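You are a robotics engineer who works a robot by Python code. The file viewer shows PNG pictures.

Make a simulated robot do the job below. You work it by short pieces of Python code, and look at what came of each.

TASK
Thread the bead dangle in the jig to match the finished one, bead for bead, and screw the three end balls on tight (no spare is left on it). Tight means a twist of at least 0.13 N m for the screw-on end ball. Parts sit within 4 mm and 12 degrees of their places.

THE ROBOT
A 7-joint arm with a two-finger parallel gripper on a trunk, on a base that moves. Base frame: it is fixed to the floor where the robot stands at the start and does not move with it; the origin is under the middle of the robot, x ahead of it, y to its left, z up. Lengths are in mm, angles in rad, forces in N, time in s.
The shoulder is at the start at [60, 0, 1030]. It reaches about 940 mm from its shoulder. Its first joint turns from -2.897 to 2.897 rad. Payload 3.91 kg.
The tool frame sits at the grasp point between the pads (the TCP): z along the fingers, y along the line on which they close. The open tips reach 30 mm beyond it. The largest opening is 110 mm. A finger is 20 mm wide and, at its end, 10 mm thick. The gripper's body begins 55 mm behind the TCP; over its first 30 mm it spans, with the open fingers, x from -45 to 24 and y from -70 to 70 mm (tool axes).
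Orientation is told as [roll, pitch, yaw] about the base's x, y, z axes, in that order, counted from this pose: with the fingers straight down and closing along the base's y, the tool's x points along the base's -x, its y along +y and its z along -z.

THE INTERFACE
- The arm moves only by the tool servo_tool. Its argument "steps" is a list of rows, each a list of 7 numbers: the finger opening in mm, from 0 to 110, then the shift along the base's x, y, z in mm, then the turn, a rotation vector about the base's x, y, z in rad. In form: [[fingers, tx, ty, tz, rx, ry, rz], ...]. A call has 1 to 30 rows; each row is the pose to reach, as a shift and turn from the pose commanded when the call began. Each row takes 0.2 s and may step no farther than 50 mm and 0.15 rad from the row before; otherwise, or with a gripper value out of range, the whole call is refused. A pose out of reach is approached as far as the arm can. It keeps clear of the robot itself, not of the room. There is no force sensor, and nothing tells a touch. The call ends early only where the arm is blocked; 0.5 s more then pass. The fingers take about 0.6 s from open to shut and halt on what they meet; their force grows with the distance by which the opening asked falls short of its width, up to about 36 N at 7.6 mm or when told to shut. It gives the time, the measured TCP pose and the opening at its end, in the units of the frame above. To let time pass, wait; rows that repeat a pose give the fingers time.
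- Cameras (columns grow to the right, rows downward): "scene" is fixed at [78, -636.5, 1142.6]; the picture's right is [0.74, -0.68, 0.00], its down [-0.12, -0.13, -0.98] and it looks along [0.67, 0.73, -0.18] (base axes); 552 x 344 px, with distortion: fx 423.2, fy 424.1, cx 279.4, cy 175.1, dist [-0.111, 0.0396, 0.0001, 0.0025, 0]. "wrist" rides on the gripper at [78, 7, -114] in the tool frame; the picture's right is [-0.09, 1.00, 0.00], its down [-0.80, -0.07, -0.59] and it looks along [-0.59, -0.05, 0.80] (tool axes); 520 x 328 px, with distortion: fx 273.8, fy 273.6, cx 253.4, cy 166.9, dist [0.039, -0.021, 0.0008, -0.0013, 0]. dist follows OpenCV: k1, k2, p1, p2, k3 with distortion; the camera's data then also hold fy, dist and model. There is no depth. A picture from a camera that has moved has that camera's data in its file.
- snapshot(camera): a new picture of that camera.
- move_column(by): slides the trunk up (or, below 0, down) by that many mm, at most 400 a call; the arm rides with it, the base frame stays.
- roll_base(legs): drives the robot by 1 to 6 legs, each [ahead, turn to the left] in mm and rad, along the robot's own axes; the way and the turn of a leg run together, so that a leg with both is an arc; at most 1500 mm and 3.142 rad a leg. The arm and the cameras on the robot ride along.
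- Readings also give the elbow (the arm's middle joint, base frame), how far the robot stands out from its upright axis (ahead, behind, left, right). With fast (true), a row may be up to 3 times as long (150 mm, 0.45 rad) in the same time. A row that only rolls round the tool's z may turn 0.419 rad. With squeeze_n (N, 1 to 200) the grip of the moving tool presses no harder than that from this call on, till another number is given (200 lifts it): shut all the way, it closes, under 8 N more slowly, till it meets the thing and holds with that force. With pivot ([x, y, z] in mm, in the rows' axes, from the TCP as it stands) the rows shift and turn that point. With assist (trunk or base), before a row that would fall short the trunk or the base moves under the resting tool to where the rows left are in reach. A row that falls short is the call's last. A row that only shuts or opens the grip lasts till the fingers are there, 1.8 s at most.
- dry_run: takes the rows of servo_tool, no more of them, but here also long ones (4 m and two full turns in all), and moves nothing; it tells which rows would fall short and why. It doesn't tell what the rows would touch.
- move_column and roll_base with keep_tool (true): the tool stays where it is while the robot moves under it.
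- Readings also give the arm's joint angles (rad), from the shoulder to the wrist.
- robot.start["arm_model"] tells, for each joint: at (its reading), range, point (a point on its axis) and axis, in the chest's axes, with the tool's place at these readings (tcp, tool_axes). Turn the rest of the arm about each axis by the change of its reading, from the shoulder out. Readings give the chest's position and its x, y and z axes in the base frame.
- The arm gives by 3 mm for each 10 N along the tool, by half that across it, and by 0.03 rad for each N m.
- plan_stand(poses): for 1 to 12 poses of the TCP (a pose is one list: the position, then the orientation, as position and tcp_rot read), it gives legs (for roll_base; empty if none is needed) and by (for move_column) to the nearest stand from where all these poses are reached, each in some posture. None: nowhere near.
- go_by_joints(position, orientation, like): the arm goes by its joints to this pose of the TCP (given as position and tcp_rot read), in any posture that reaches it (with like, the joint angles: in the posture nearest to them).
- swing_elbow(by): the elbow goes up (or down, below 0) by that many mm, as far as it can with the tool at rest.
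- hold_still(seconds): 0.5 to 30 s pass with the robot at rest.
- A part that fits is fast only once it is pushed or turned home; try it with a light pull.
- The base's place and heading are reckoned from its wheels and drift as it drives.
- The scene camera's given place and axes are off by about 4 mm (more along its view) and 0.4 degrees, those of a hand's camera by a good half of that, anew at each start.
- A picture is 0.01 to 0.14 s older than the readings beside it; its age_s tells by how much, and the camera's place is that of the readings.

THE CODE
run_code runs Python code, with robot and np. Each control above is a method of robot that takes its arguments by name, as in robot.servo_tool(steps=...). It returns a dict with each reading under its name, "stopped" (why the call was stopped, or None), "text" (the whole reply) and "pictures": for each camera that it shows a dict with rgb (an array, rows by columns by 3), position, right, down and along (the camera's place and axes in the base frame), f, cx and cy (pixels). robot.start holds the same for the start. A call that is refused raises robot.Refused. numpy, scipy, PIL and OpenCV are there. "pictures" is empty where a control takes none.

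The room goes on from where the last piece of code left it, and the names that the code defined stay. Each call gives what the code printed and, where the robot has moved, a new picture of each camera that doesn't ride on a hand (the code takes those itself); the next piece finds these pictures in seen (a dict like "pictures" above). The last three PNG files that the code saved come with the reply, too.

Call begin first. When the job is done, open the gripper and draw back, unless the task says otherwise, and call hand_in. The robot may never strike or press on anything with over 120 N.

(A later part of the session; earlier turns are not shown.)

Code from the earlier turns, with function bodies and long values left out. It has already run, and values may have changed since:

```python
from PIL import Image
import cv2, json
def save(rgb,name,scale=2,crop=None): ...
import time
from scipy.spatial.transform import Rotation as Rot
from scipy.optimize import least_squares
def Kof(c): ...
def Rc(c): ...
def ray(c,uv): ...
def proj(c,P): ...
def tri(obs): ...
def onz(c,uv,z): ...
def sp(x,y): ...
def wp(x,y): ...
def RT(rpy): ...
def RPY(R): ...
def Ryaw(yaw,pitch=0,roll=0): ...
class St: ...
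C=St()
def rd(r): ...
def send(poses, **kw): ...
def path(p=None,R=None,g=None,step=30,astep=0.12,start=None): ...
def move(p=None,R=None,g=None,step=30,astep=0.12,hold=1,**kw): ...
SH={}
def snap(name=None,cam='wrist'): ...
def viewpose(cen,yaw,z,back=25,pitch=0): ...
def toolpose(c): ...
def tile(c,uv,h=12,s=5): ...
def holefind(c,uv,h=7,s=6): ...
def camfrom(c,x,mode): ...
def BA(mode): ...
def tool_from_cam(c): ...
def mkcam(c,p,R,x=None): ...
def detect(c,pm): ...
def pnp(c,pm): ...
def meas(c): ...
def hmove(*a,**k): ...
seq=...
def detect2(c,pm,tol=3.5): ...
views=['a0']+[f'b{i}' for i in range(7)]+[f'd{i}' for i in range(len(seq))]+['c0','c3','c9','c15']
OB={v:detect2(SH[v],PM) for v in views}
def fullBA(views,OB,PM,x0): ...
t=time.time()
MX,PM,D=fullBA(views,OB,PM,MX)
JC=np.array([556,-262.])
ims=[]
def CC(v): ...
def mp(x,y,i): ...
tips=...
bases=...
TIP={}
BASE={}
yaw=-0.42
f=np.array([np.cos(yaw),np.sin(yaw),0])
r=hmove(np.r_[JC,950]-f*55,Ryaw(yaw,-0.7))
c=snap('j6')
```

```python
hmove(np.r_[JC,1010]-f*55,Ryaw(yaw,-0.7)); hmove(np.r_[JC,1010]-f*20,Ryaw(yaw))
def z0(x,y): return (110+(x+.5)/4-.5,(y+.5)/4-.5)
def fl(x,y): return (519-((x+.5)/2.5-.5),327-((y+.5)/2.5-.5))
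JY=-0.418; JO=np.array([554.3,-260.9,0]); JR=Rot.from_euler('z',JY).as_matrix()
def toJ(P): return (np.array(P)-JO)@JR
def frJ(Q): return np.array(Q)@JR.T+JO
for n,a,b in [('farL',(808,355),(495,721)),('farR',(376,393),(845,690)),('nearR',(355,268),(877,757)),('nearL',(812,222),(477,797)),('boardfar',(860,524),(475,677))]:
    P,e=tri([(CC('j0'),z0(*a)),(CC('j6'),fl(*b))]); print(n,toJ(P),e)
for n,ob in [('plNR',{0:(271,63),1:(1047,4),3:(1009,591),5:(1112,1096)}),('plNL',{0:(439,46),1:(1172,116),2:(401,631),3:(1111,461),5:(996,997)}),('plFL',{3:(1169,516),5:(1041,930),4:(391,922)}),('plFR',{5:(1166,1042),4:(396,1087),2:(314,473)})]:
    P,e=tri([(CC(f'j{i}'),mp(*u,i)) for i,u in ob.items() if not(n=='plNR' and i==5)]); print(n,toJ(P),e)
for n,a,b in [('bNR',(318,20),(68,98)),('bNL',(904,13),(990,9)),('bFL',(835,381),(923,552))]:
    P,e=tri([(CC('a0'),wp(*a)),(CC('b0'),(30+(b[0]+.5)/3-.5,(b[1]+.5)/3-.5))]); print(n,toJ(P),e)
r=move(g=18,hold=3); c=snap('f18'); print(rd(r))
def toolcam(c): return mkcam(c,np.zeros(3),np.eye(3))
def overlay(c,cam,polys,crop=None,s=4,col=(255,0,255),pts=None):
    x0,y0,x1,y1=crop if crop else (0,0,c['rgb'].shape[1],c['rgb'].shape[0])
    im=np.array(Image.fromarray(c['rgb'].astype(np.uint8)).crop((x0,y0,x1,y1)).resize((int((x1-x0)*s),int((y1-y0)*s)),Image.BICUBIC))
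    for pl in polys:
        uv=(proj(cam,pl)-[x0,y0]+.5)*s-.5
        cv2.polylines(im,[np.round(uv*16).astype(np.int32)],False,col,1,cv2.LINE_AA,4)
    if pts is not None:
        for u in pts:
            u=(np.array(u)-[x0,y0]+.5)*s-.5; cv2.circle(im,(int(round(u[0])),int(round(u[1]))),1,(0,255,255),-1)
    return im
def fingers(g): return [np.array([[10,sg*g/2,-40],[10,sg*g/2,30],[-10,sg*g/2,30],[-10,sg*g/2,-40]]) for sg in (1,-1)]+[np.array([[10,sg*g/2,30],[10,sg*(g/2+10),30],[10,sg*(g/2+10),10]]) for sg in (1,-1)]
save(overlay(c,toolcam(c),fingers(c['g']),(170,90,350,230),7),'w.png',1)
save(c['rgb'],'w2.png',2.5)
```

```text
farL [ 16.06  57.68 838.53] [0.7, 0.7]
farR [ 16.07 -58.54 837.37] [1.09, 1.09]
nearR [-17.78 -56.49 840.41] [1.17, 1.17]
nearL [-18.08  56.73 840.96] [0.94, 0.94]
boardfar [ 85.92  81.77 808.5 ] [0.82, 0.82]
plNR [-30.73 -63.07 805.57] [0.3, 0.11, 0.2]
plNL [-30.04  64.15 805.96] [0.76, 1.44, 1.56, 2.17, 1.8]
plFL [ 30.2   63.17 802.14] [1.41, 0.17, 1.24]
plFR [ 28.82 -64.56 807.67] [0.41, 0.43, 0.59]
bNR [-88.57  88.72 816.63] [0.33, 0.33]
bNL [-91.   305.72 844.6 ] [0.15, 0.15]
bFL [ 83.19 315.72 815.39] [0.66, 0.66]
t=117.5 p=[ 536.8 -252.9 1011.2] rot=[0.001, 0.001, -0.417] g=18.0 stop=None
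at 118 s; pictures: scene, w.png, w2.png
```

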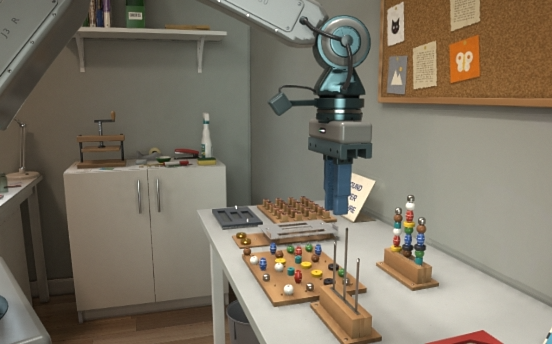

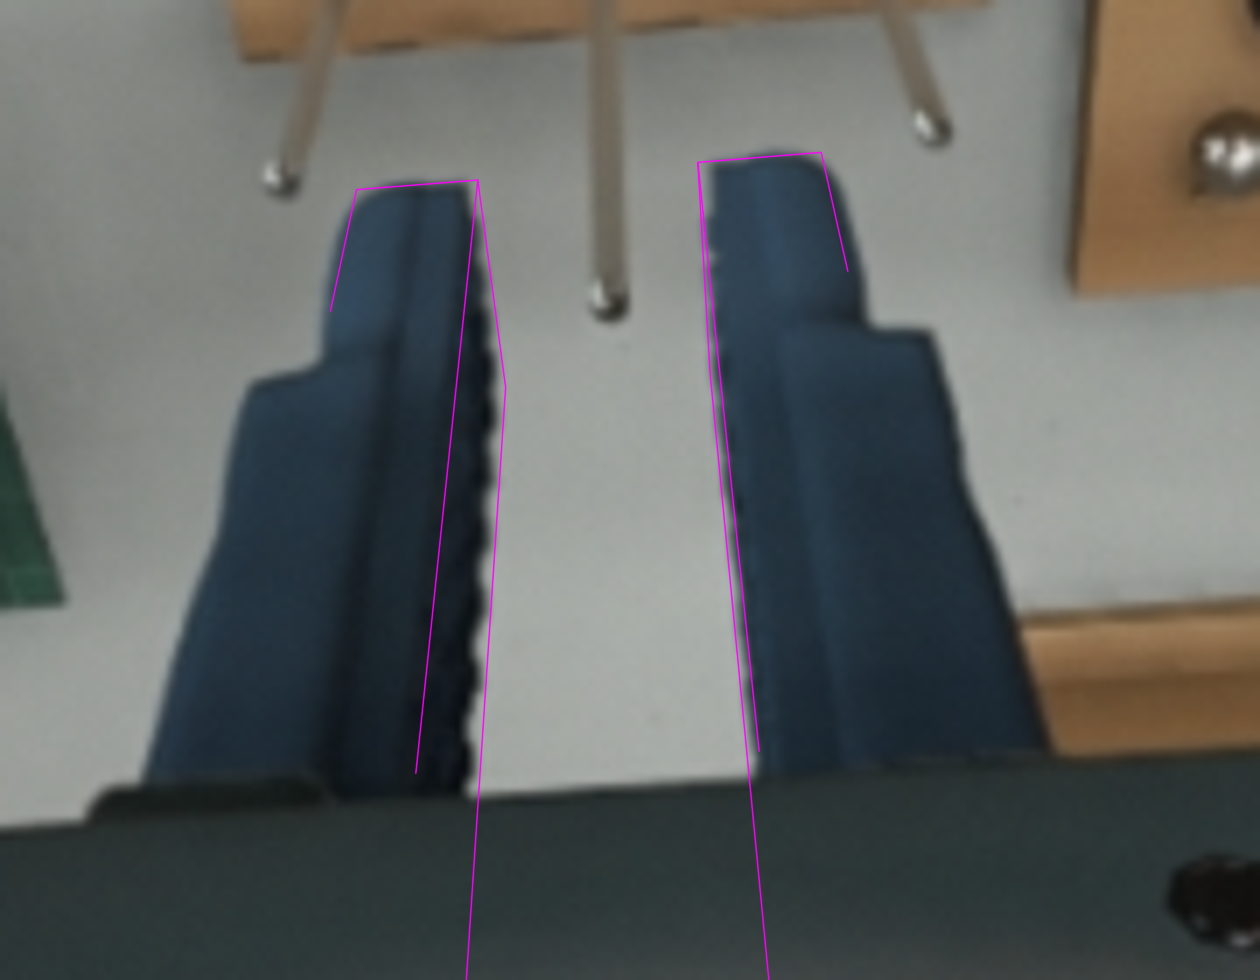

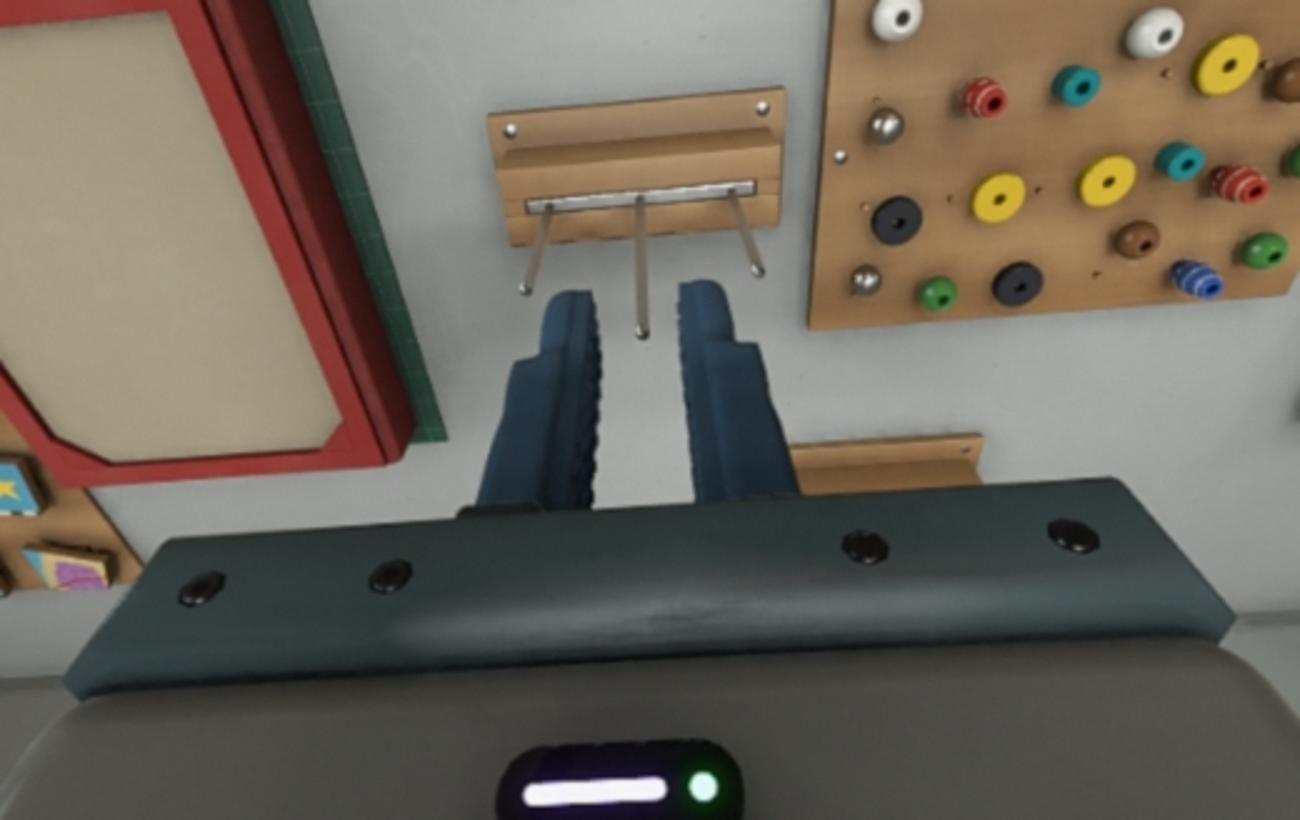

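```python
from scipy.ndimage import map_coordinates, gaussian_filter1d
PN=['jx','jy','jyaw','pu','pv','pz','tz','bu0','bu1','bv0','bv1','bz','Lx','Ly','Mx','My','Rx','Ry','dx','dy','dyaw','du','dv','dz']
bc=frJ([-1.5,199,0])
GP=dict(jx=554.3,jy=-260.9,jyaw=-0.418,pu=30,pv=63.5,pz=806,tz=800,bu0=-17,bu1=17,bv0=-57,bv1=57,bz=840,Lx=569.7,Ly=-226,Mx=554.3,My=-260.9,Rx=538.7,Ry=-295.8,dx=bc[0],dy=bc[1],dyaw=-0.418,du=87.5,dv=117,dz=808)
TZ=dict(L=918.5,M=953.0,R=918.5)
def boxes(G):
    return [((G['jx'],G['jy'],G['jyaw']),np.array([-G['pu'],-G['pv'],G['tz']]),np.array([G['pu'],G['pv'],G['pz']])),
            ((G['jx'],G['jy'],G['jyaw']),np.array([G['bu0'],G['bv0'],G['pz']]),np.array([G['bu1'],G['bv1'],G['bz']])),
            ((G['dx'],G['dy'],G['dyaw']),np.array([-G['du'],-G['dv'],G['tz']]),np.array([G['du'],G['dv'],G['dz']]))]
def rz(a): return np.array([[np.cos(a),-np.sin(a),0],[np.sin(a),np.cos(a),0],[0,0,1]])
def pts_model(G,ids,T):
    # ids: 0..2 boxes (T in unit cube), 3..5 rods (T[:,2]=z)
    P=np.zeros((len(ids),3))
    for b,(fr,lo,hi) in enumerate(boxes(G)):
        m=ids==b
        P[m]=(lo+T[m]*(hi-lo))@rz(fr[2]).T+[fr[0],fr[1],0]
    for j,k in enumerate('LMR'):
        m=ids==3+j; P[m,0]=G[k+'x']; P[m,1]=G[k+'y']; P[m,2]=T[m,2]
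    return P
def hidden(G,o,P,skip):
    h=np.zeros(len(P),bool)
    for b,(fr,lo,hi) in enumerate(boxes(G)):
        if b==skip: continue
        Rr=rz(fr[2]); a=(o-[fr[0],fr[1],0])@Rr; d=(P-o)@Rr+1e-9
        t1=(lo-3-a)/d;t2=(hi+3-a)/d
        tn=np.minimum(t1,t2).max(1);tf=np.maximum(t1,t2).min(1)
        h|=(tn<tf)&(tn<1)
    return h
def edges(c,cam,G,W=3.0,rods='LMR',rodz=None):
    im=c['rgb'].astype(float); o=cam['position']; cand=[]
    for b,(fr,lo,hi) in enumerate(boxes(G)):
        a=(o-[fr[0],fr[1],0])@rz(fr[2])
        vis=lambda ax,s:(a[ax]>hi[ax]) if s else (a[ax]<lo[ax])
        for ax in range(3):
            a1,a2=[i for i in range(3) if i!=ax]
            for s1 in (0,1):
                for s2 in (0,1):
                    if vis(a1,s1)==vis(a2,s2): continue
                    L=hi[ax]-lo[ax]
                    if L<15: continue
                    ts=np.arange(4,L-4,3 if b<2 else 5)/L
                    T=np.zeros((len(ts),3));T[:,ax]=ts;T[:,a1]=s1;T[:,a2]=s2;T2=T.copy();T2[:,ax]+=0.01
                    ids=np.full(len(ts),b);P=pts_model(G,ids,T); keep=~hidden(G,o,P,b)
                    cand.append((ids[keep],T[keep],T2[keep]))
    for j,k in enumerate('LMR'):
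        if k not in rods: continue
        zs=np.arange((rodz or {}).get(k,845),TZ[k]-7,1.5);T=np.zeros((len(zs),3));T[:,2]=zs
        cand.append((np.full(len(zs),3+j),T,T+[0,0,1]))
    ids=np.concatenate([x[0] for x in cand]);T=np.vstack([x[1] for x in cand]);T2=np.vstack([x[2] for x in cand])
    P=pts_model(G,ids,T); front=((P-o)@cam['along']>40)&(np.abs((P-o)@cam['right'])<1.1*((P-o)@cam['along']))&(np.abs((P-o)@cam['down'])<0.7*((P-o)@cam['along']))
    ids,T,T2,P=ids[front],T[front],T2[front],P[front]
    U=proj(cam,P);Dd=proj(cam,pts_model(G,ids,T2))-U;Dd/=np.linalg.norm(Dd,axis=1)[:,None];N=np.c_[-Dd[:,1],Dd[:,0]]
    ss=np.arange(-10,10.01,0.25); out=[]
    def grey(v): return v[2]>0.85*v[0] and v[2]<1.12*v[0] and v[2]>85
    def wood(v): return v[2]<0.72*v[0] and v[0]>45 and v[1]>0.55*v[0] and v[1]<0.88*v[0]
    for i in range(len(U)):
        if not(5<U[i,0]<514 and 5<U[i,1]<195): continue
        q=U[i]+ss[:,None]*N[i]
        pr=np.mean([np.stack([map_coordinates(im[...,ch],[q[:,1]+e*Dd[i,1],q[:,0]+e*Dd[i,0]],order=1,mode='nearest') for ch in range(3)],1) for e in (-1,0,1)],0)
        gr=gaussian_filter1d(pr[:,2],2.5,order=1)
        at=lambda s:pr[int(np.clip(round((s+10)*4),0,80))]
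        def peak(g,lo,hi):
            m=np.where((ss>=lo)&(ss<=hi))[0]; j=m[g[m].argmax()]
            if j in(m[0],m[-1]) or g[j]<2: return None
            w=np.clip(g[max(j-6,0):j+7]-0.5*g[j],0,None); return (w*ss[max(j-6,0):j+7]).sum()/w.sum()
        if ids[i]<3:
            for sg in (1,-1):
                s=peak(gr*sg,-W,W)
                if s is not None and grey(at(s+sg*3)) and grey(at(s+sg*4.5)) and wood(at(s-sg*3)) and wood(at(s-sg*4)):
                    out.append((ids[i],T[i],U[i]+s*N[i],N[i],0));break
        else:
            hw=1.8*cam['f']/((P[i]-o)@cam['along'])
            s1=peak(-gr,-hw-W,-hw+W);s2=peak(gr,hw-W,hw+W)
            if s1 is None or s2 is None or abs(s2-s1-2*hw)>1.3: continue
            if grey(at(s1-2.5)) and grey(at(s2+2.5)): out.append((ids[i],T[i],U[i]+(s1+s2)/2*N[i],N[i],(s2-s1)/hw*1.8))
    return [np.array([x[j] for x in out]) for j in range(5)]
def eres(cam,G,E): return ((proj(cam,pts_model(G,E[0],E[1]))-E[2])*E[3]).sum(1)
def rob(e): return np.sign(e)*np.sqrt(np.log1p(e*e))
def delta(c,d):
    p,R=meas(c); return p+d[:3],Rot.from_rotvec(d[3:]/1000).as_matrix()@R
SIG=np.array([.4,.4,.4,.7,.7,.7])
DD={v:d for v,d in zip(views,D)}
def jigBA(vs,G,fixed=(),W=3):
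    for v in vs: DD.setdefault(v,np.zeros(6))
    Es={v:edges(SH[v],mkcam(SH[v],*delta(SH[v],DD[v])),G,W) for v in vs}
    Hs={v:detect2(SH[v],PM,2.5) for v in vs}
    ms={v:meas(SH[v]) for v in vs}
    n=len(PN); sc=np.array([1000 if 'yaw' in k else 1 for k in PN]); g0=np.array([G[k] for k in PN])*sc
    def f(x):
        Gx=dict(zip(PN,x[:n]/sc)); out=[]
        for i,v in enumerate(vs):
            d=x[n+6*i:n+6*i+6]; cam=mkcam(SH[v],ms[v][0]+d[:3],Rot.from_rotvec(d[3:]/1000).as_matrix()@ms[v][1])
            if len(Es[v][0]): out.append(rob(eres(cam,Gx,Es[v])/0.3)*0.6)
            if Hs[v]: out.append(rob(((proj(cam,[PM[k] for k,_ in Hs[v]])-[u for _,u in Hs[v]])/0.2).ravel()))
            out.append(d/SIG)
        return np.concatenate(out+[(x[:n]-g0)/5])
    o=least_squares(f,np.r_[g0,np.concatenate([DD[v] for v in vs])],max_nfev=15)
    G=dict(zip(PN,o.x[:n]/sc))
    for i,v in enumerate(vs):
        DD[v]=o.x[n+6*i:n+6*i+6]
    return G,Es
vs=[f'j{i}' for i in range(7)]+['f18','a0','b0','b1','b2','b3','b4','b5','b6','d7','d16','d9']
t=time.time()
for it in range(2): GP,Es=jigBA(vs,GP)
print(time.time()-t,{k:round(float(v),3) for k,v in GP.items()})
ims=[]
for v in vs:
    cam=mkcam(SH[v],*delta(SH[v],DD[v])); e=eres(cam,GP,Es[v]); print(v,len(e),np.median(abs(e)).round(2),DD[v],np.median(Es[v][4][Es[v][0]>2]).round(2) if (Es[v][0]>2).any() else '')
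    if v in('j0','j1','j3','j6'): ims.append(overlay(SH[v],cam,[np.array([[GP[k+'x'],GP[k+'y'],840],[GP[k+'x'],GP[k+'y'],TZ[k]]]) for k in 'LMR'],(130,0,400,200),2.7,pts=Es[v][2]))
save(np.vstack([np.hstack(ims[:2]),np.hstack(ims[2:])]),'w.png',1)
```

```text
51.06368970870972 {'jx': 554.483, 'jy': -260.822, 'jyaw': -0.422, 'pu': 30.535, 'pv': 65.452, 'pz': 805.501, 'tz': 800.842, 'bu0': -16.201, 'bu1': 15.831, 'bv0': -58.043, 'bv1': 57.859, 'bz': 838.412, 'Lx': 569.948, 'Ly': -226.185, 'Mx': 554.395, 'My': -260.881, 'Rx': 538.809, 'Ry': -295.483, 'dx': 636.358, 'dy': -78.413, 'dyaw': -0.423, 'du': 88.324, 'dv': 118.348, 'dz': 808.099}
j0 179 0.1 [ 0.74 -0.34 -0.23 -0.41 -0.54 -0.56] 3.8
j1 229 0.09 [ 0.3  -0.28 -0.5  -1.02 -0.12 -0.01] 3.51
j2 149 0.11 [ 0.33  0.14  0.    0.11 -0.19  0.05] 
j3 168 0.13 [ 0.35 -0.24 -0.08 -0.17 -0.69  0.56] 3.55
j4 109 0.12 [ 1.18  0.44 -0.46  0.42 -0.51  0.05] 3.34
j5 160 0.09 [ 0.11  0.16  0.07  0.15  0.09 -0.38] 3.52
j6 218 0.06 [ 0.25  0.58 -0.06  0.14  0.33  0.64] 3.55
f18 236 0.1 [-0.03 -0.1  -0.02  0.14 -0.44 -1.6 ] 3.81
a0 298 0.07 [ 0.08 -0.31  0.34 -0.43  0.1  -0.18] 4.17
b0 190 0.08 [-0.04  0.62  0.02  0.39  0.27  0.06] 4.11
b1 85 0.09 [-0.22 -0.15  0.09 -0.23  0.16 -0.3 ] 
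b2 75 0.07 [-0.34  0.39 -0.45 -0.04  0.09  0.06] 
b3 79 0.12 [-0.16  0.43 -0.18  0.03  0.18 -0.08] 
b4 70 0.11 [ 0.18  0.27  0.07 -0.04 -0.04 -0.07] 
b5 59 0.1 [ 0.36  0.33 -0.25 -0.05 -0.22  0.47] 
b6 78 0.23 [ 0.21  0.2  -0.66  0.1   0.08 -0.45] 
d7 73 0.11 [ 0.37  0.29 -0.22  0.12 -0.39 -0.01] 
d16 99 0.09 [ 0.47  0.58 -0.26 -0.07 -0.27  0.18] 
d9 111 0.1 [-0.41 -0.06 -0.07  0.15  0.63  0.51]
at 118 s; pictures: w.png
```

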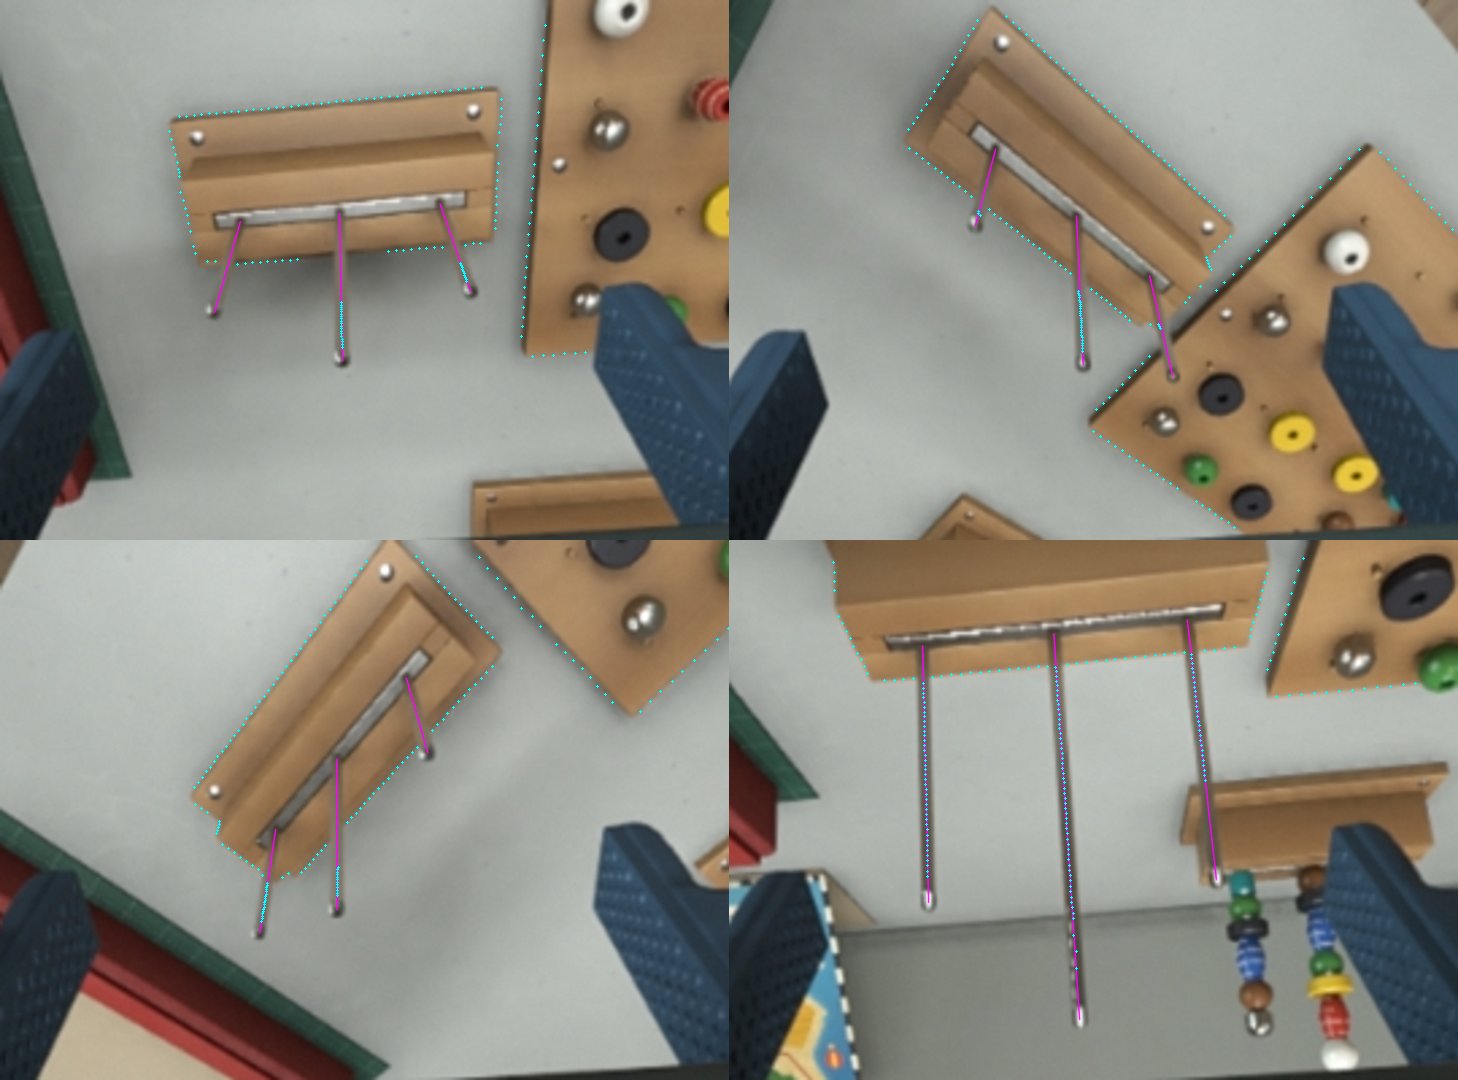

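```python
def VC(v): return mkcam(SH[v],*delta(SH[v],DD.get(v,np.zeros(6))))
def online(cam,uv,xy):
    o,d=ray(cam,uv); t=((np.array(xy)-o[:2])@d[:2])/(d[:2]@d[:2]); P=o+t*d; return P
for k,u,u2 in [('L',(203,480),(207,537)),('M',(560,116),(562,180)),('R',(953,421),(954,480))]:
    for uu in (u,u2):
        uv=(519-(180+(uu[0]+.5)/7-.5),327-(130+(uu[1]+.5)/7-.5)); print(k,online(VC('j6'),uv,(GP[k+'x'],GP[k+'y'])))
# orthographic mosaic of the board at its top level
bcen=np.array([GP['dx'],GP['dy'],0]); BR=rz(GP['dyaw'])
def ortho(v,z,s=5,hu=100,hv=130):
    uu,vv=np.meshgrid((np.arange(2*hu*s)+.5)/s-hu,(np.arange(2*hv*s)+.5)/s-hv,indexing='ij')
    P=np.stack([-uu,-vv,0*uu+z],-1).reshape(-1,3)@BR.T+bcen
    U=proj(VC(v),P).reshape(*uu.shape,2).astype(np.float32)
    return cv2.remap(np.ascontiguousarray(SH[v]['rgb']).astype(np.uint8),U[...,0],U[...,1],cv2.INTER_CUBIC)
def o2w(x,y,z,s=5,hu=100,hv=130): return np.array([-((y+.5)/s-hu),-((x+.5)/s-hv),z])@BR.T+bcen
save(ortho('a0',810),'w.png',1)
save(ortho('d16',810),'w2.png',1)
save(ortho('d7',810),'w3.png',1)
```

```text
L [ 569.95 -226.19  921.08]
L [ 570.01 -225.95  914.99]
M [ 554.34 -260.99  955.51]
M [ 554.44 -260.79  949.14]
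R [ 538.71 -295.61  921.07]
R [ 538.73 -295.59  914.66]
at 118 s; pictures: w.png, w2.png, w3.png
```

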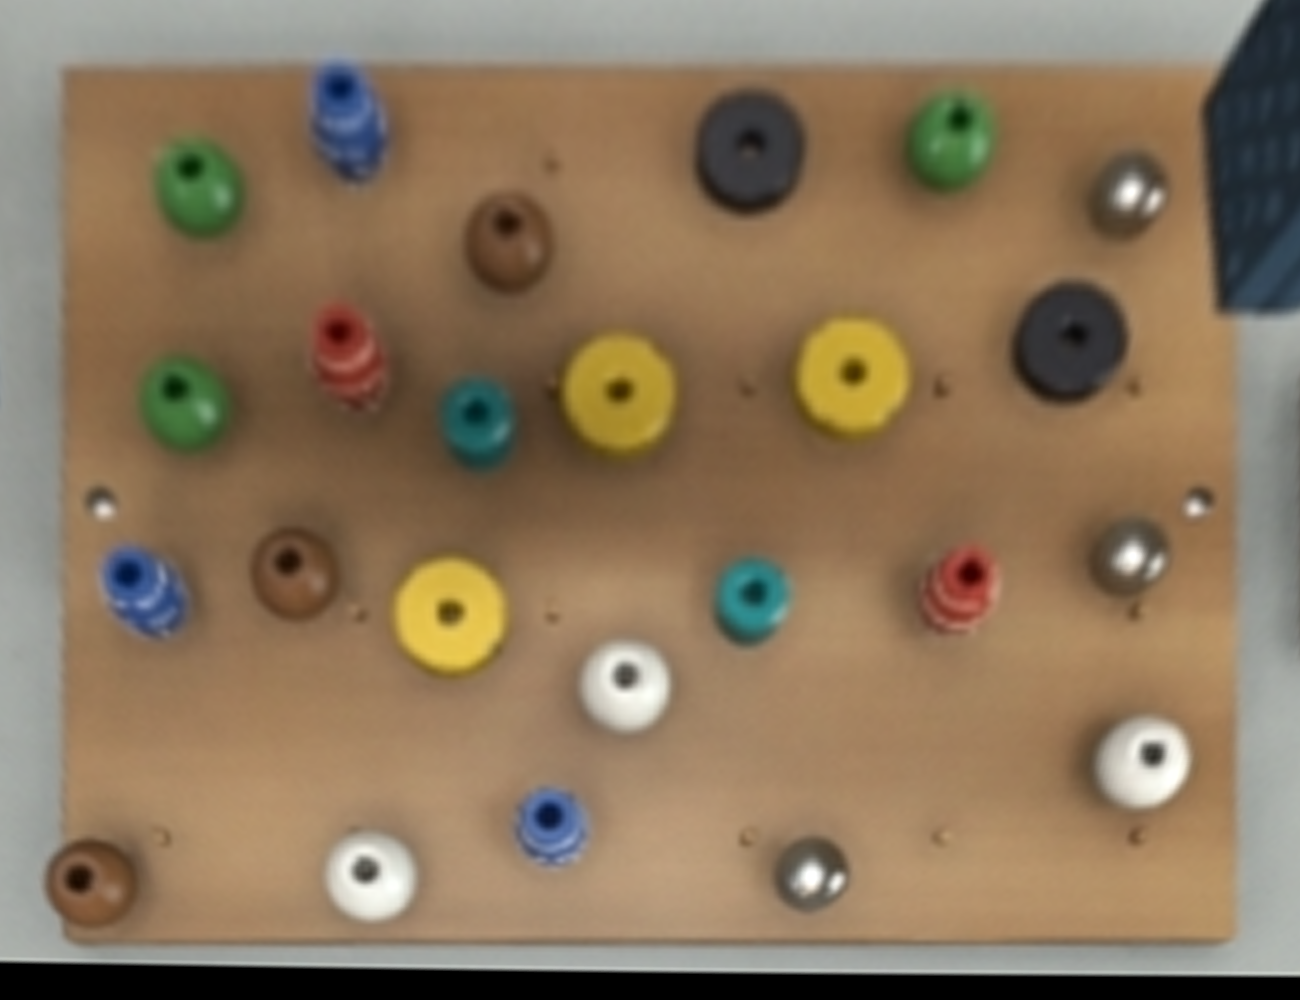

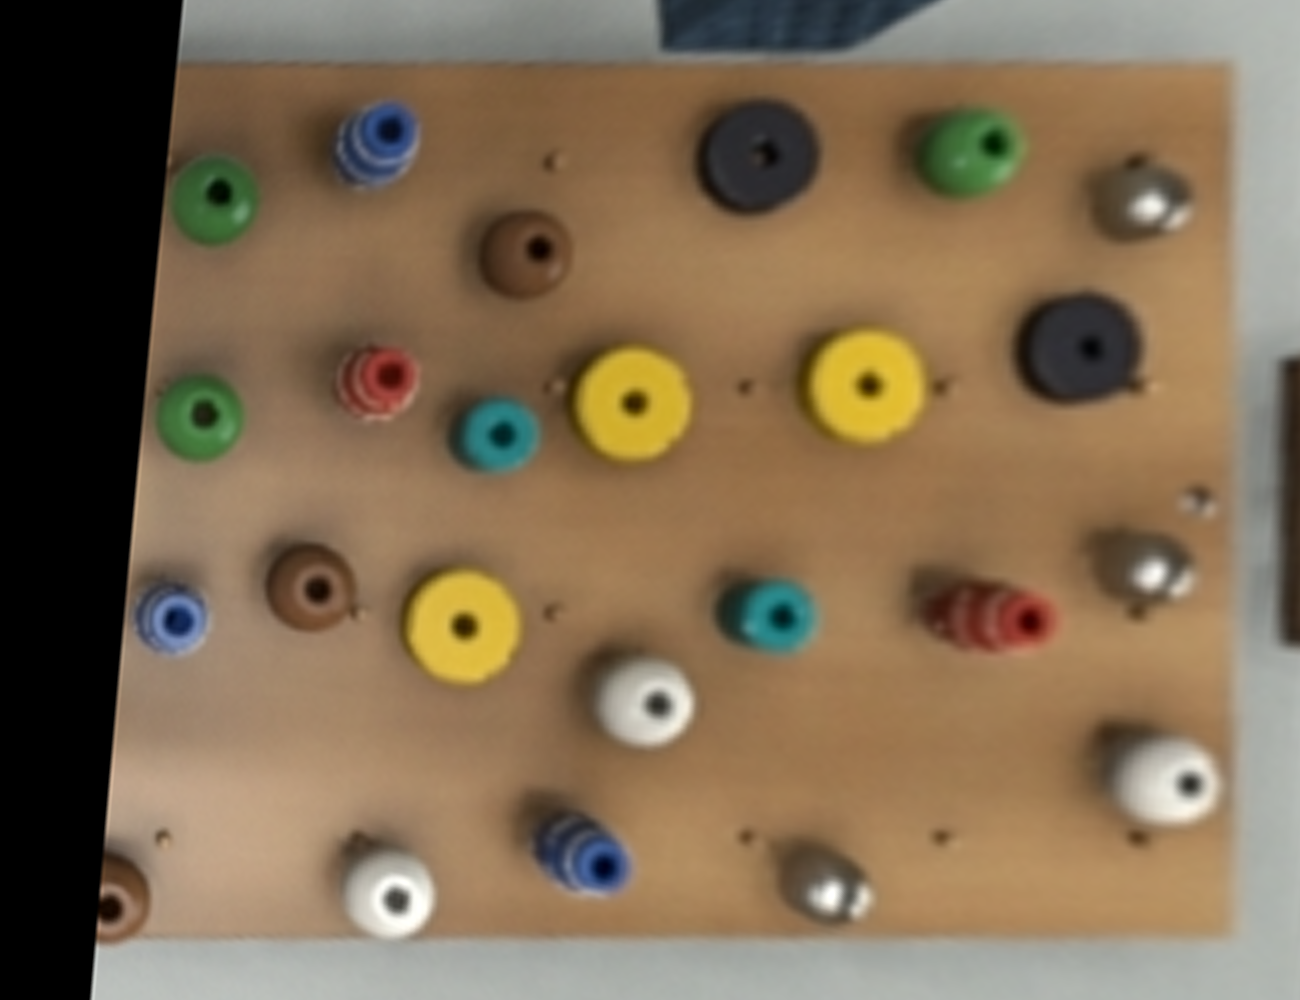

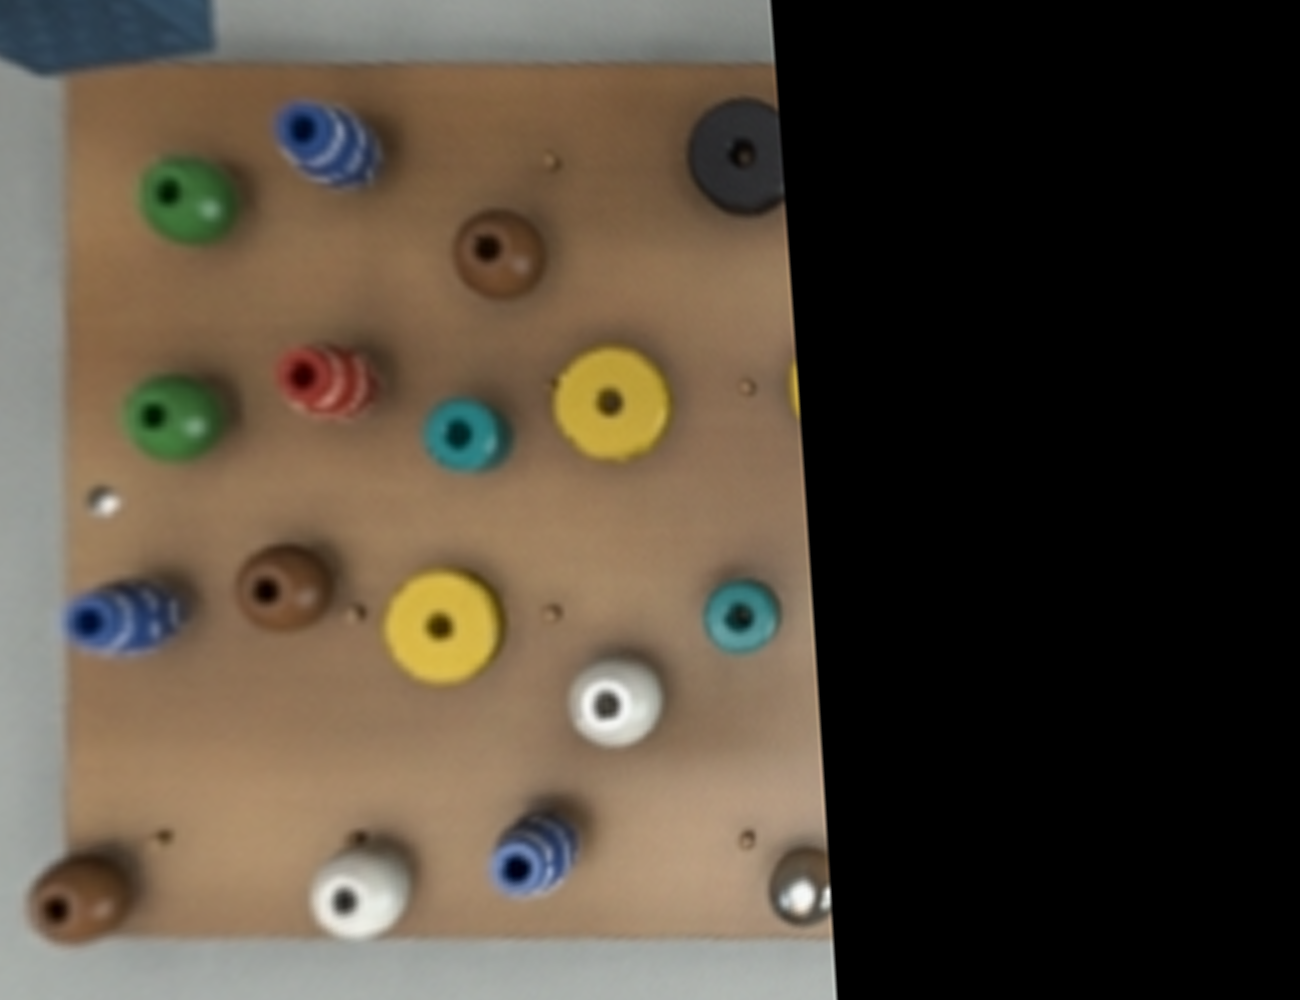

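```python
TZ=dict(L=921.0,M=955.4,R=921.0); BZ=808.8
PEG=np.array([o2w(x,y,810) for x in (163,357,552,747,941,1136) for y in (160,386,611,837)])
def o2ray(v,x,y): return (VC(v),proj(VC(v),o2w(x,y,810))[0])
PK={}
PK['K1']=tri([o2ray('a0',1075,332),o2ray('d16',1092,347),(VC('j0'),z0(1003,350))])
PK['K2']=tri([o2ray('a0',751,142),o2ray('d16',765,153),o2ray('d7',742,154)])
PK['E1']=tri([o2ray('a0',812,873),o2ray('d16',826,884),(VC('j5'),mp(832,958,5)),(VC('b0'),(30+402/3-.33,126/3-.33))])
PK['E2']=tri([o2ray('a0',1130,556),o2ray('d16',1146,568),(VC('j0'),z0(984,193)),(VC('j5'),mp(954,943,5))])
PK['E3']=tri([o2ray('a0',1129,195),o2ray('d16',1144,201),(VC('j6'),fl(395,711)),(VC('j3'),mp(1243,498,3))])
for k in PK: print(k,PK[k])
mod={}
for k,a,b in [('L',(660,280),(556,534)),('M',(559,355),(670,417)),('R',(464,292),(796,514))]:
    mod[k]=tri([(VC('m0'),wp(*a)),(VC('m1'),fl(*b))]+([(VC('j6'),fl(484,372))] if k=='R' else [])+([(VC('j3'),mp(1406,711,3))] if k=='R' else [])); print(k,mod[k])
POS={k:v.copy() for k,v in PM.items()}
for k in PK: POS[k]=PK[k][0].copy()
for k in ('K1','K2'): POS[k][2]=817
DIA=dict(W=17.5,N=17,G=16.5,B=14,R=14,T=14,Y=22,K=21,E=14)
ONB=set(POS)
def rectdist(q,x0,x1,y0,y1):
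    return np.hypot(np.maximum(np.maximum(x0-q[:,0],q[:,0]-x1),0),np.maximum(np.maximum(y0-q[:,1],q[:,1]-y1),0))
def clearance(k,yaw,extra=7,onb=None):
    onb=ONB if onb is None else onb
    g=DIA[k[0]]+extra; R=Ryaw(yaw); oth=[j for j in onb if j!=k]
    q=(np.array([POS[j] for j in oth])-POS[k])@R; q[:,1]=abs(q[:,1])
    th=np.array([15 if j[0] in 'BR' else 11.5 for j in oth])
    d1=(rectdist(q,-10.3,10.3,0,g/2+th)-[DIA[j[0]]/2 for j in oth]).min()
    q=(PEG-POS[k])@R; q[:,1]=abs(q[:,1]); d2=(rectdist(q,-10.3,10.3,DIA[k[0]]/2-1,g/2+11)-1.7).min()
    tall=np.array([[GP[r+'x'],GP[r+'y'],0] for r in 'LMR']+[mod[r][0] for r in 'LMR'])
    q=(tall-POS[k])@R
    d3=min(rectdist(q,-55,50,-72,72).min(),rectdist(q,0,110,-25,40).min())-11
    return d1,d2,d3
def bestyaw(k,onb=None,pref=-0.8):
    best=None
    for yaw in np.arange(-2.4,1.0,0.05):
        d=clearance(k,yaw,onb=onb); sc=min(d[0],7)+min(d[1],2.5)*1.5+min(d[2],20)*0.3-0.3*abs(yaw-pref)-(20 if d[2]<8 else 0)
        if best is None or sc>best[0]: best=(sc,yaw,d)
    return best[1],np.array(best[2])
for k in sorted(POS): print(k,POS[k],*bestyaw(k),np.linalg.norm((PEG-POS[k])[:,:2],axis=1).min().round(1))
```

```text
K1 (array([ 629.21, -166.14,  816.94]), [0.5, 0.12, 0.62])
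K2 (array([ 689.83, -123.87,  816.51]), [0.14, 0.12, 0.15])
E1 (array([554.45, -76.37, 815.19]), [0.05, 0.37, 0.17, 0.4])
E2 (array([ 585.68, -158.79,  815.7 ]), [0.12, 0.44, 0.54, 0.8])
E3 (array([ 650.47, -187.52,  815.79]), [0.26, 0.68, 0.17, 0.66])
L (array([ 803.43, -195.19,  922.25]), [0.46, 0.46])
M (array([ 786.85, -229.11,  957.14]), [0.46, 0.46])
R (array([ 772.  , -263.51,  922.9 ]), [0.07, 1.0, 0.62, 1.42])
B1 [582.53 -32.91 833.06] -1.0000000000000049 [ 7.72  4.09 98.63] 0.3
B2 [655.5   19.79 833.04] -1.4000000000000035 [  7.25   3.93 170.13] 0.5
B3 [721.55 -52.7  833.03] -1.800000000000002 [ 7.89  3.54 65.52] 0.8
E1 [554.45 -76.37 815.19] 0.39999999999999014 [25.    2.75 61.02] 14.6
E2 [ 585.68 -158.79  815.7 ] -1.800000000000002 [ 9.64 -1.7   3.21] 9.6
E3 [ 650.47 -187.52  815.79] -0.20000000000000773 [ 3.93 -1.46 10.24] 10.9
G1 [688.12  -1.72 823.96] 0.4999999999999898 [  4.16   3.7  142.07] 9.3
G2 [725.44 -21.68 823.97] 0.7499999999999889 [ 6.69  0.76 97.69] 13.4
G3 [ 673.64 -159.48  823.97] -1.4000000000000035 [ 7.09  4.82 30.52] 0.7
K1 [ 629.21 -166.14  817.  ] -2.35 [-2.34  8.17 18.36] 15.9
K2 [ 689.83 -123.87  817.  ] -1.1500000000000044 [ 7.8   7.46 45.56] 0.5
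N1 [610.13  53.3  824.13] -0.8500000000000054 [ 20.21   2.59 180.95] 16.0
N2 [649.02  -7.76 823.99] -2.2000000000000006 [  7.02   3.57 152.24] 12.1
N3 [690.88 -72.6  824.  ] -0.30000000000000737 [ 5.8   7.4  78.53] 22.1
R1 [ 591.62 -122.48  833.07] -1.2000000000000042 [10.94  3.83 22.81] 0.5
R2 [680.5  -34.21 833.02] -2.0000000000000013 [  7.31   3.73 103.1 ] 0.6
T1 [607.54 -86.99 821.89] -1.1000000000000045 [ 7.9   3.9  46.54] 0.5
T2 [661.42 -52.55 821.92] -1.9500000000000015 [  3.81   2.81 104.45] 17.8
W1 [ 547.78 -143.47  824.07] -1.3000000000000038 [ 9.98 -1.7  19.63] 13.5
W2 [602.76 -57.67 824.01] -0.5500000000000065 [ 1.05  2.89 77.96] 22.1
W3 [589.23   2.89 824.  ] 0.5499999999999896 [  7.12   0.83 131.27] 9.6
Y1 [629.87 -32.29 816.93] -1.550000000000003 [  4.78   4.16 126.6 ] 19.3
Y2 [ 640.45 -123.59  817.03] -1.3000000000000038 [10.67  2.72 23.22] 18.8
Y3 [656.03 -80.49 816.95] -2.2000000000000006 [  8.09   7.89 102.45] 13.9
at 118 s; pictures: none, as the robot has not moved
```

```python
def holefind(c,uv,rp=3.0,search=None):
    h=int(np.ceil(rp*2+3)); s=5
    t=tile(c,uv,h,s).astype(float)
    g=t.max(2)*0.5+t.mean(2)*0.5
    gs=cv2.GaussianBlur(g,(0,0),s*rp*0.35)
    yy,xx=np.mgrid[:g.shape[0],:g.shape[1]]; cc=h*s-0.5
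    rr=np.hypot(xx-cc,yy-cc)
    m=np.where(rr<(search or max(3,rp))*s,gs,1e9); iy,ix=np.unravel_index(m.argmin(),m.shape)
    lo=gs[iy,ix]; cx,cy=ix,iy
    for it in range(2):
        rr=np.hypot(xx-cx,yy-cy)
        hi=np.percentile(g[(rr>1.25*rp*s)&(rr<1.65*rp*s)],35); th=(lo+hi)/2
        n,lab=cv2.connectedComponents((g<th).astype(np.uint8))
        if lab[iy,ix]==0: return None
        mk=lab==lab[iy,ix]
        if mk[0].any() or mk[-1].any() or mk[:,0].any() or mk[:,-1].any(): return None
        ys,xs=np.nonzero(mk); hull=cv2.convexHull(np.c_[xs,ys].astype(np.int32)); mk=cv2.fillConvexPoly(np.zeros(g.shape,np.uint8),hull,1)>0
        cx,cy=xx[mk].mean(),yy[mk].mean()
    a=mk.sum()/s/s/(np.pi*rp*rp)
    if hi-lo<10 or a<0.35 or a>1.5: return None
    return np.array([uv[0]+(cx-cc)/s,uv[1]+(cy-cc)/s]),a
def holes(c,cam,names,tol=4):
    ob=[]
    for k in names:
        P=POS[k]; dep=(P-cam['position'])@cam['along']
        if dep<50 or k[0] in 'EK': continue
        uv=proj(cam,P)[0]
        if not(12<uv[0]<508 and 12<uv[1]<192): continue
        f=holefind(c,uv,2.5*cam['f']/dep)
        if f and np.linalg.norm(f[0]-uv)<tol: ob.append((k,f[0]))
    return ob
RODZ={}
def locate(c,excl=(),rods='LMR',verbose=False):
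    p0,Rr=meas(c); d=np.zeros(6)
    mk=lambda d:mkcam(c,p0+d[:3],Rot.from_rotvec(d[3:]/1000).as_matrix()@Rr)
    for it,W in enumerate((3,2)):
        cam=mk(d); E=edges(c,cam,GP,W,rods,RODZ); H=holes(c,cam,[k for k in ONB if k not in excl],4 if it==0 else 2)
        def f(d):
            cam=mk(d); out=[d/SIG]
            if len(E[0]): out.append(rob(eres(cam,GP,E)/(0.6 if it==0 else 0.3))*0.5)
            if H: out.append(rob(((proj(cam,[POS[k] for k,_ in H])-[u for _,u in H])/(0.6 if it==0 else 0.25)).ravel()))
            return np.concatenate(out)
        o=least_squares(f,d); d=o.x
    c['p']=p0+d[:3]; c['R']=Rot.from_rotvec(d[3:]/1000).as_matrix()@Rr; c['vc']=mk(d); c['E']=E; c['H']=H
    c['sd']=np.sqrt(np.diag(np.linalg.inv(o.jac.T@o.jac)))[:3]
    if verbose: print('  locate: edges',len(E[0]),'holes',len(H),'d',d,'sd',c['sd'],'true-cmd',c['p']-c['cp'])
    return c['p'],c['R']
ZT=1005
def transit(xy,yaw,g=None,z=ZT):
    ps=[]
    st=(C.g,C.p,C.R)
    if C.p[2]<z-1:
        ps+=path([C.p[0],C.p[1],z],step=30,start=st); st=ps[-1]
    ps+=path([xy[0],xy[1],z],Ryaw(yaw),g,step=30,start=st)
    return send(ps+[ps[-1]])
def circ(cen,r,R=np.eye(3),n=40):
    a=np.linspace(0,2*np.pi,n); return np.array(cen)+np.c_[r*np.cos(a),r*np.sin(a),0*a]@R.T
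CROP=(195,75,315,185)
def approach(k,yaw=None,tip=2.0,extra=7):
    if yaw is None: yaw,cl=bestyaw(k); print(k,'yaw',round(yaw,2),'clear',cl)
    T=np.r_[POS[k][:2],BZ+tip+30]; g=DIA[k[0]]+extra
    transit(T[:2],yaw,g)
    move(T+[0,0,45],step=30,hold=0); hmove(T+[0,0,33],step=12); c=snap(); p,R=locate(c)
    e=T+[0,0,33]-(p+R@[0,0,25]+[0,0,25]); print(' hover err',e)
    hmove(C.p+e+[0,0,-29],step=10); c=snap(); p,R=locate(c)
    e=T+[0,0,4]-(p+R@[0,0,25]+[0,0,25]); print(' low err',e)
    hmove(C.p+e+[0,0,-4],step=4)
    for it in range(4):
        c=snap(); p,R=locate(c); e=T-(p+R@[0,0,25]+[0,0,25]); print(' err',e,'sd',c['sd'])
        if np.hypot(*e[:2])<0.8 and abs(e[2])<0.8 or it==3: break
        hmove(C.p+e*0.7)
    return c
c=approach('T1')
save(overlay(c,c['vc'],[circ(POS['T1'],2.5),circ(POS['T1'],7)],(130,20,400,210),5,pts=[u for _,u in c['H']]+list(c['E'][2])),'w.png',1)
```

```text
T1 yaw -1.1 clear [ 7.9   3.9  46.54]
 hover err [ 1.04 -0.15 -0.35]
 low err [-2.    0.48 -0.18]
 err [ 1.31 -0.51 -0.36] sd [0.06 0.04 0.09]
 err [-0.16 -0.67 -0.53] sd [0.05 0.05 0.1 ]
at 124 s; pictures: scene, w.png
```

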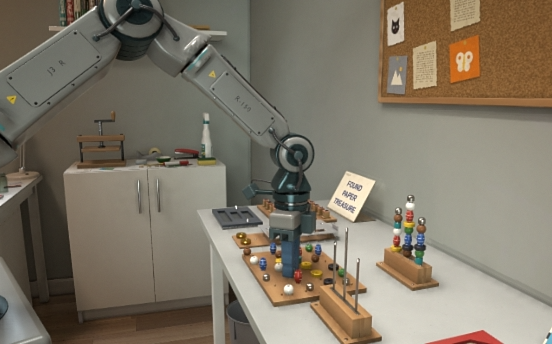

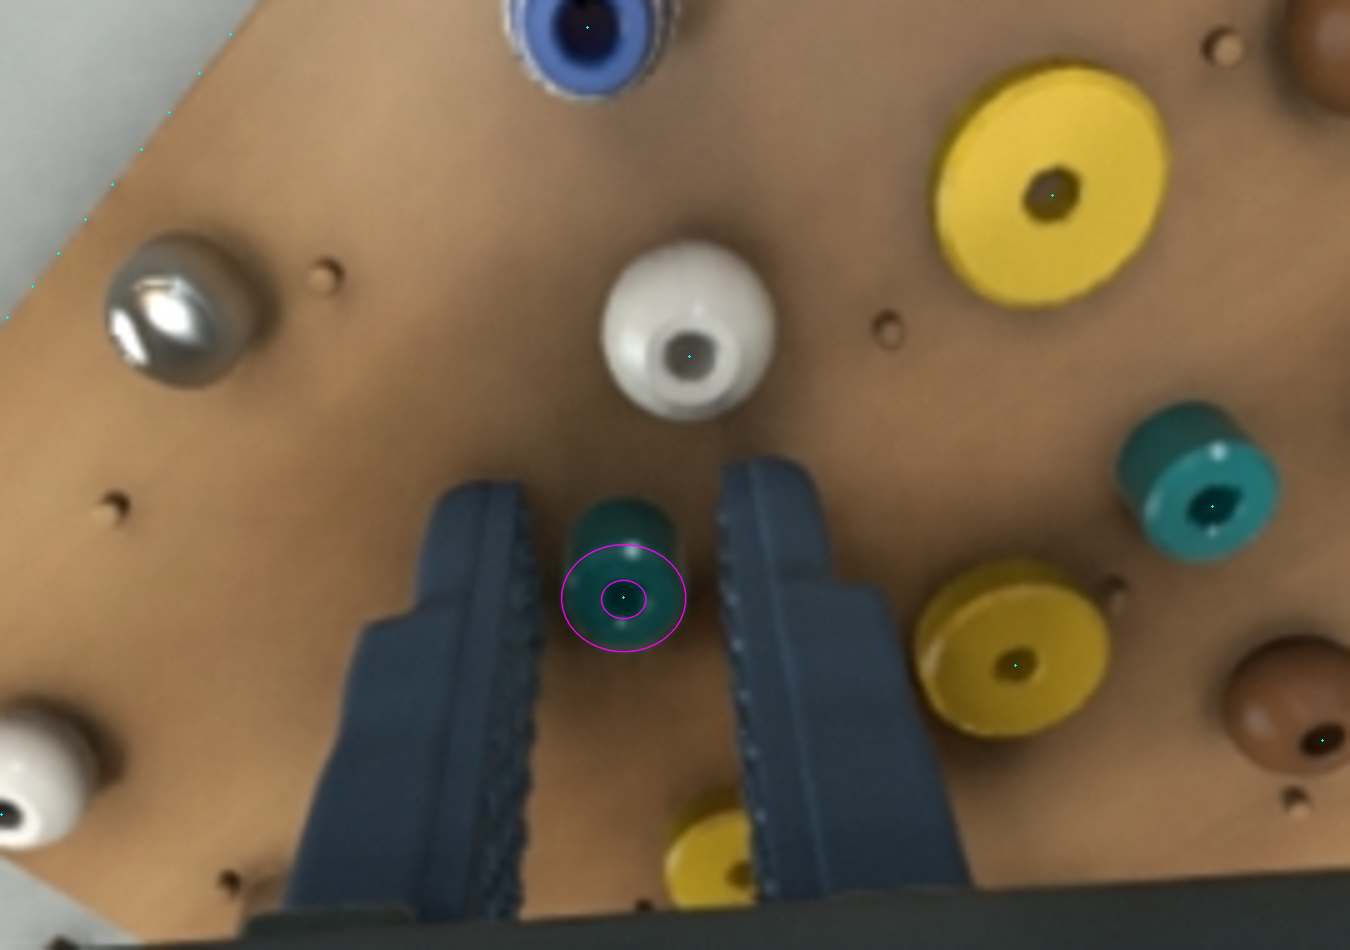

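```python
HT=dict(W=15.2,N=15.2,G=15.2,B=24.2,R=24.2,T=13.1,Y=8.2,K=8.2)
def inhand(c,zt,guess=(0,0)):
    cam=toolcam(c); P=np.array([guess[0],guess[1],zt]); uv=proj(cam,P)[0]; dep=(P-cam['position'])@cam['along']
    f=holefind(c,uv,2.4*cam['f']/dep,search=5)
    if f is None: return None
    return onz(cam,f[0],zt),f[1]
Hd=St()
def grab(k,c,sq=12):
    q=(POS[k]-c['p'])@c['R']; print(' before closing, top in tool frame',q)
    r=send([(0,C.p,C.R)]*2,squeeze_n=sq); print(' ',rd(r))
    c1=snap(); ONB.discard(k); locate(c1); q1=(POS[k]-c1['p'])@c1['R']; zt=q1[2]
    print(' closed',q1,inhand(c1,zt))
    move(C.p+[0,0,8],step=3,hold=0); r=move(C.p+[0,0,40],step=15); c2=snap(); ih=inhand(c2,zt,(q1[0],0)); print(' lifted',ih,r['gripper_width'])
    Hd.k=k; Hd.top=ih[0] if ih else np.array([q1[0],0,zt]); Hd.g=r['gripper_width']; Hd.h=HT[k[0]]
    def ov(c): 
        return overlay(c,toolcam(c),[circ(Hd.top,2.5)],CROP,4)
    Hd.ims=[overlay(c,toolcam(c),[],CROP,4),ov(c1),ov(c2)]
    return c2
c2=grab('T1',c)
save(np.hstack(Hd.ims),'w.png',1)
```

```text
before closing, top in tool frame [-0.53 -0.46 19.45]
  t=125.4 p=[608.8 -85.9 840.7] rot=[-0.004, -0.001, -1.096] g=13.2 stop=None
 closed [-0.56 -0.69 19.17] None
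 lifted None 13.2
at 128 s; pictures: scene, w.png
```

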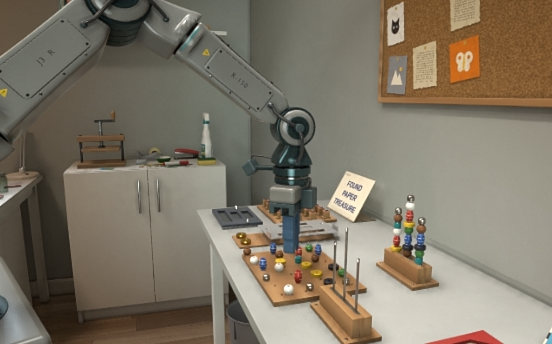

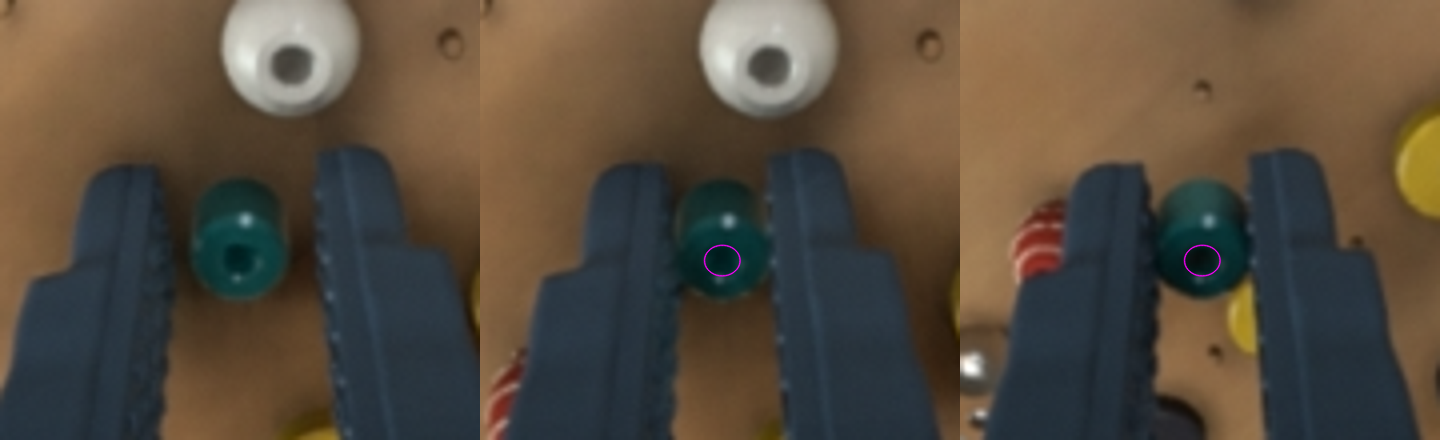

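```python
IY=-1.25
def rodxy(r): return np.array([GP[r+'x'],GP[r+'y']])
def hold_pt(): return Hd.top+[0,0,Hd.h]
def err_to(c,tgt,pt=None):
    p,R=locate(c); return np.array(tgt)-(p+R@(hold_pt() if pt is None else pt))
def rodview(c,r,s=4,crop=CROP):
    tipc=[np.array([[*rodxy(r),845],[*rodxy(r),TZ[r]]]),circ([*rodxy(r),TZ[r]-2],1.8)]
    im=overlay(c,c['vc'],tipc,crop,s,col=(255,255,0))
    x0,y0=crop[:2]
    uv=(proj(toolcam(c),circ(Hd.top,2.5))-[x0,y0]+.5)*s-.5
    cv2.polylines(im,[np.round(uv*16).astype(np.int32)],False,(255,0,255),1,cv2.LINE_AA,4)
    return im
def hover(r,yaw=None,gap=2.5,tol=0.45):
    yaw=IY if yaw is None else yaw
    R=Ryaw(yaw); T=np.r_[rodxy(r),TZ[r]+gap]; cmd=T-R@hold_pt()
    transit(cmd[:2],yaw,z=max(ZT,cmd[2]+22))
    hmove(cmd+[0,0,20],step=20); c=snap(); e=err_to(c,T+[0,0,20]); print(' hover err',e,c['sd'],len(c['E'][0])); Hd.ims=[rodview(c,r)]; Hd.ch=c
    hmove(C.p+e*0.7+[0,0,-20],step=7)
    for it in range(12):
        c=snap(); e=err_to(c,T); print(' err',e,'true-cmd',c['p']-C.p,'sd',c['sd'])
        if np.hypot(*e[:2])<tol and abs(e[2])<1.5 or it==11: break
        hmove(C.p+e*[0.6,0.6,0.4 if abs(e[2])>0.7 else 0])
    Hd.ims.append(rodview(c,r)); Hd.e=e
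    return c
c=hover('R')
save(np.hstack(Hd.ims),'w.png',1.4)
save(overlay(c,c['vc'],[],None,2.5,pts=c['E'][2]),'w2.png',1)
```

```text
hover err [-1.94  0.32 -2.43] [0.13 0.2  0.34] 78
 err [-0.13 -0.12  0.67] true-cmd [ 1.41 -0.13  1.03] sd [0.1  0.13 0.31]
at 133 s; pictures: scene, w.png, w2.png
```

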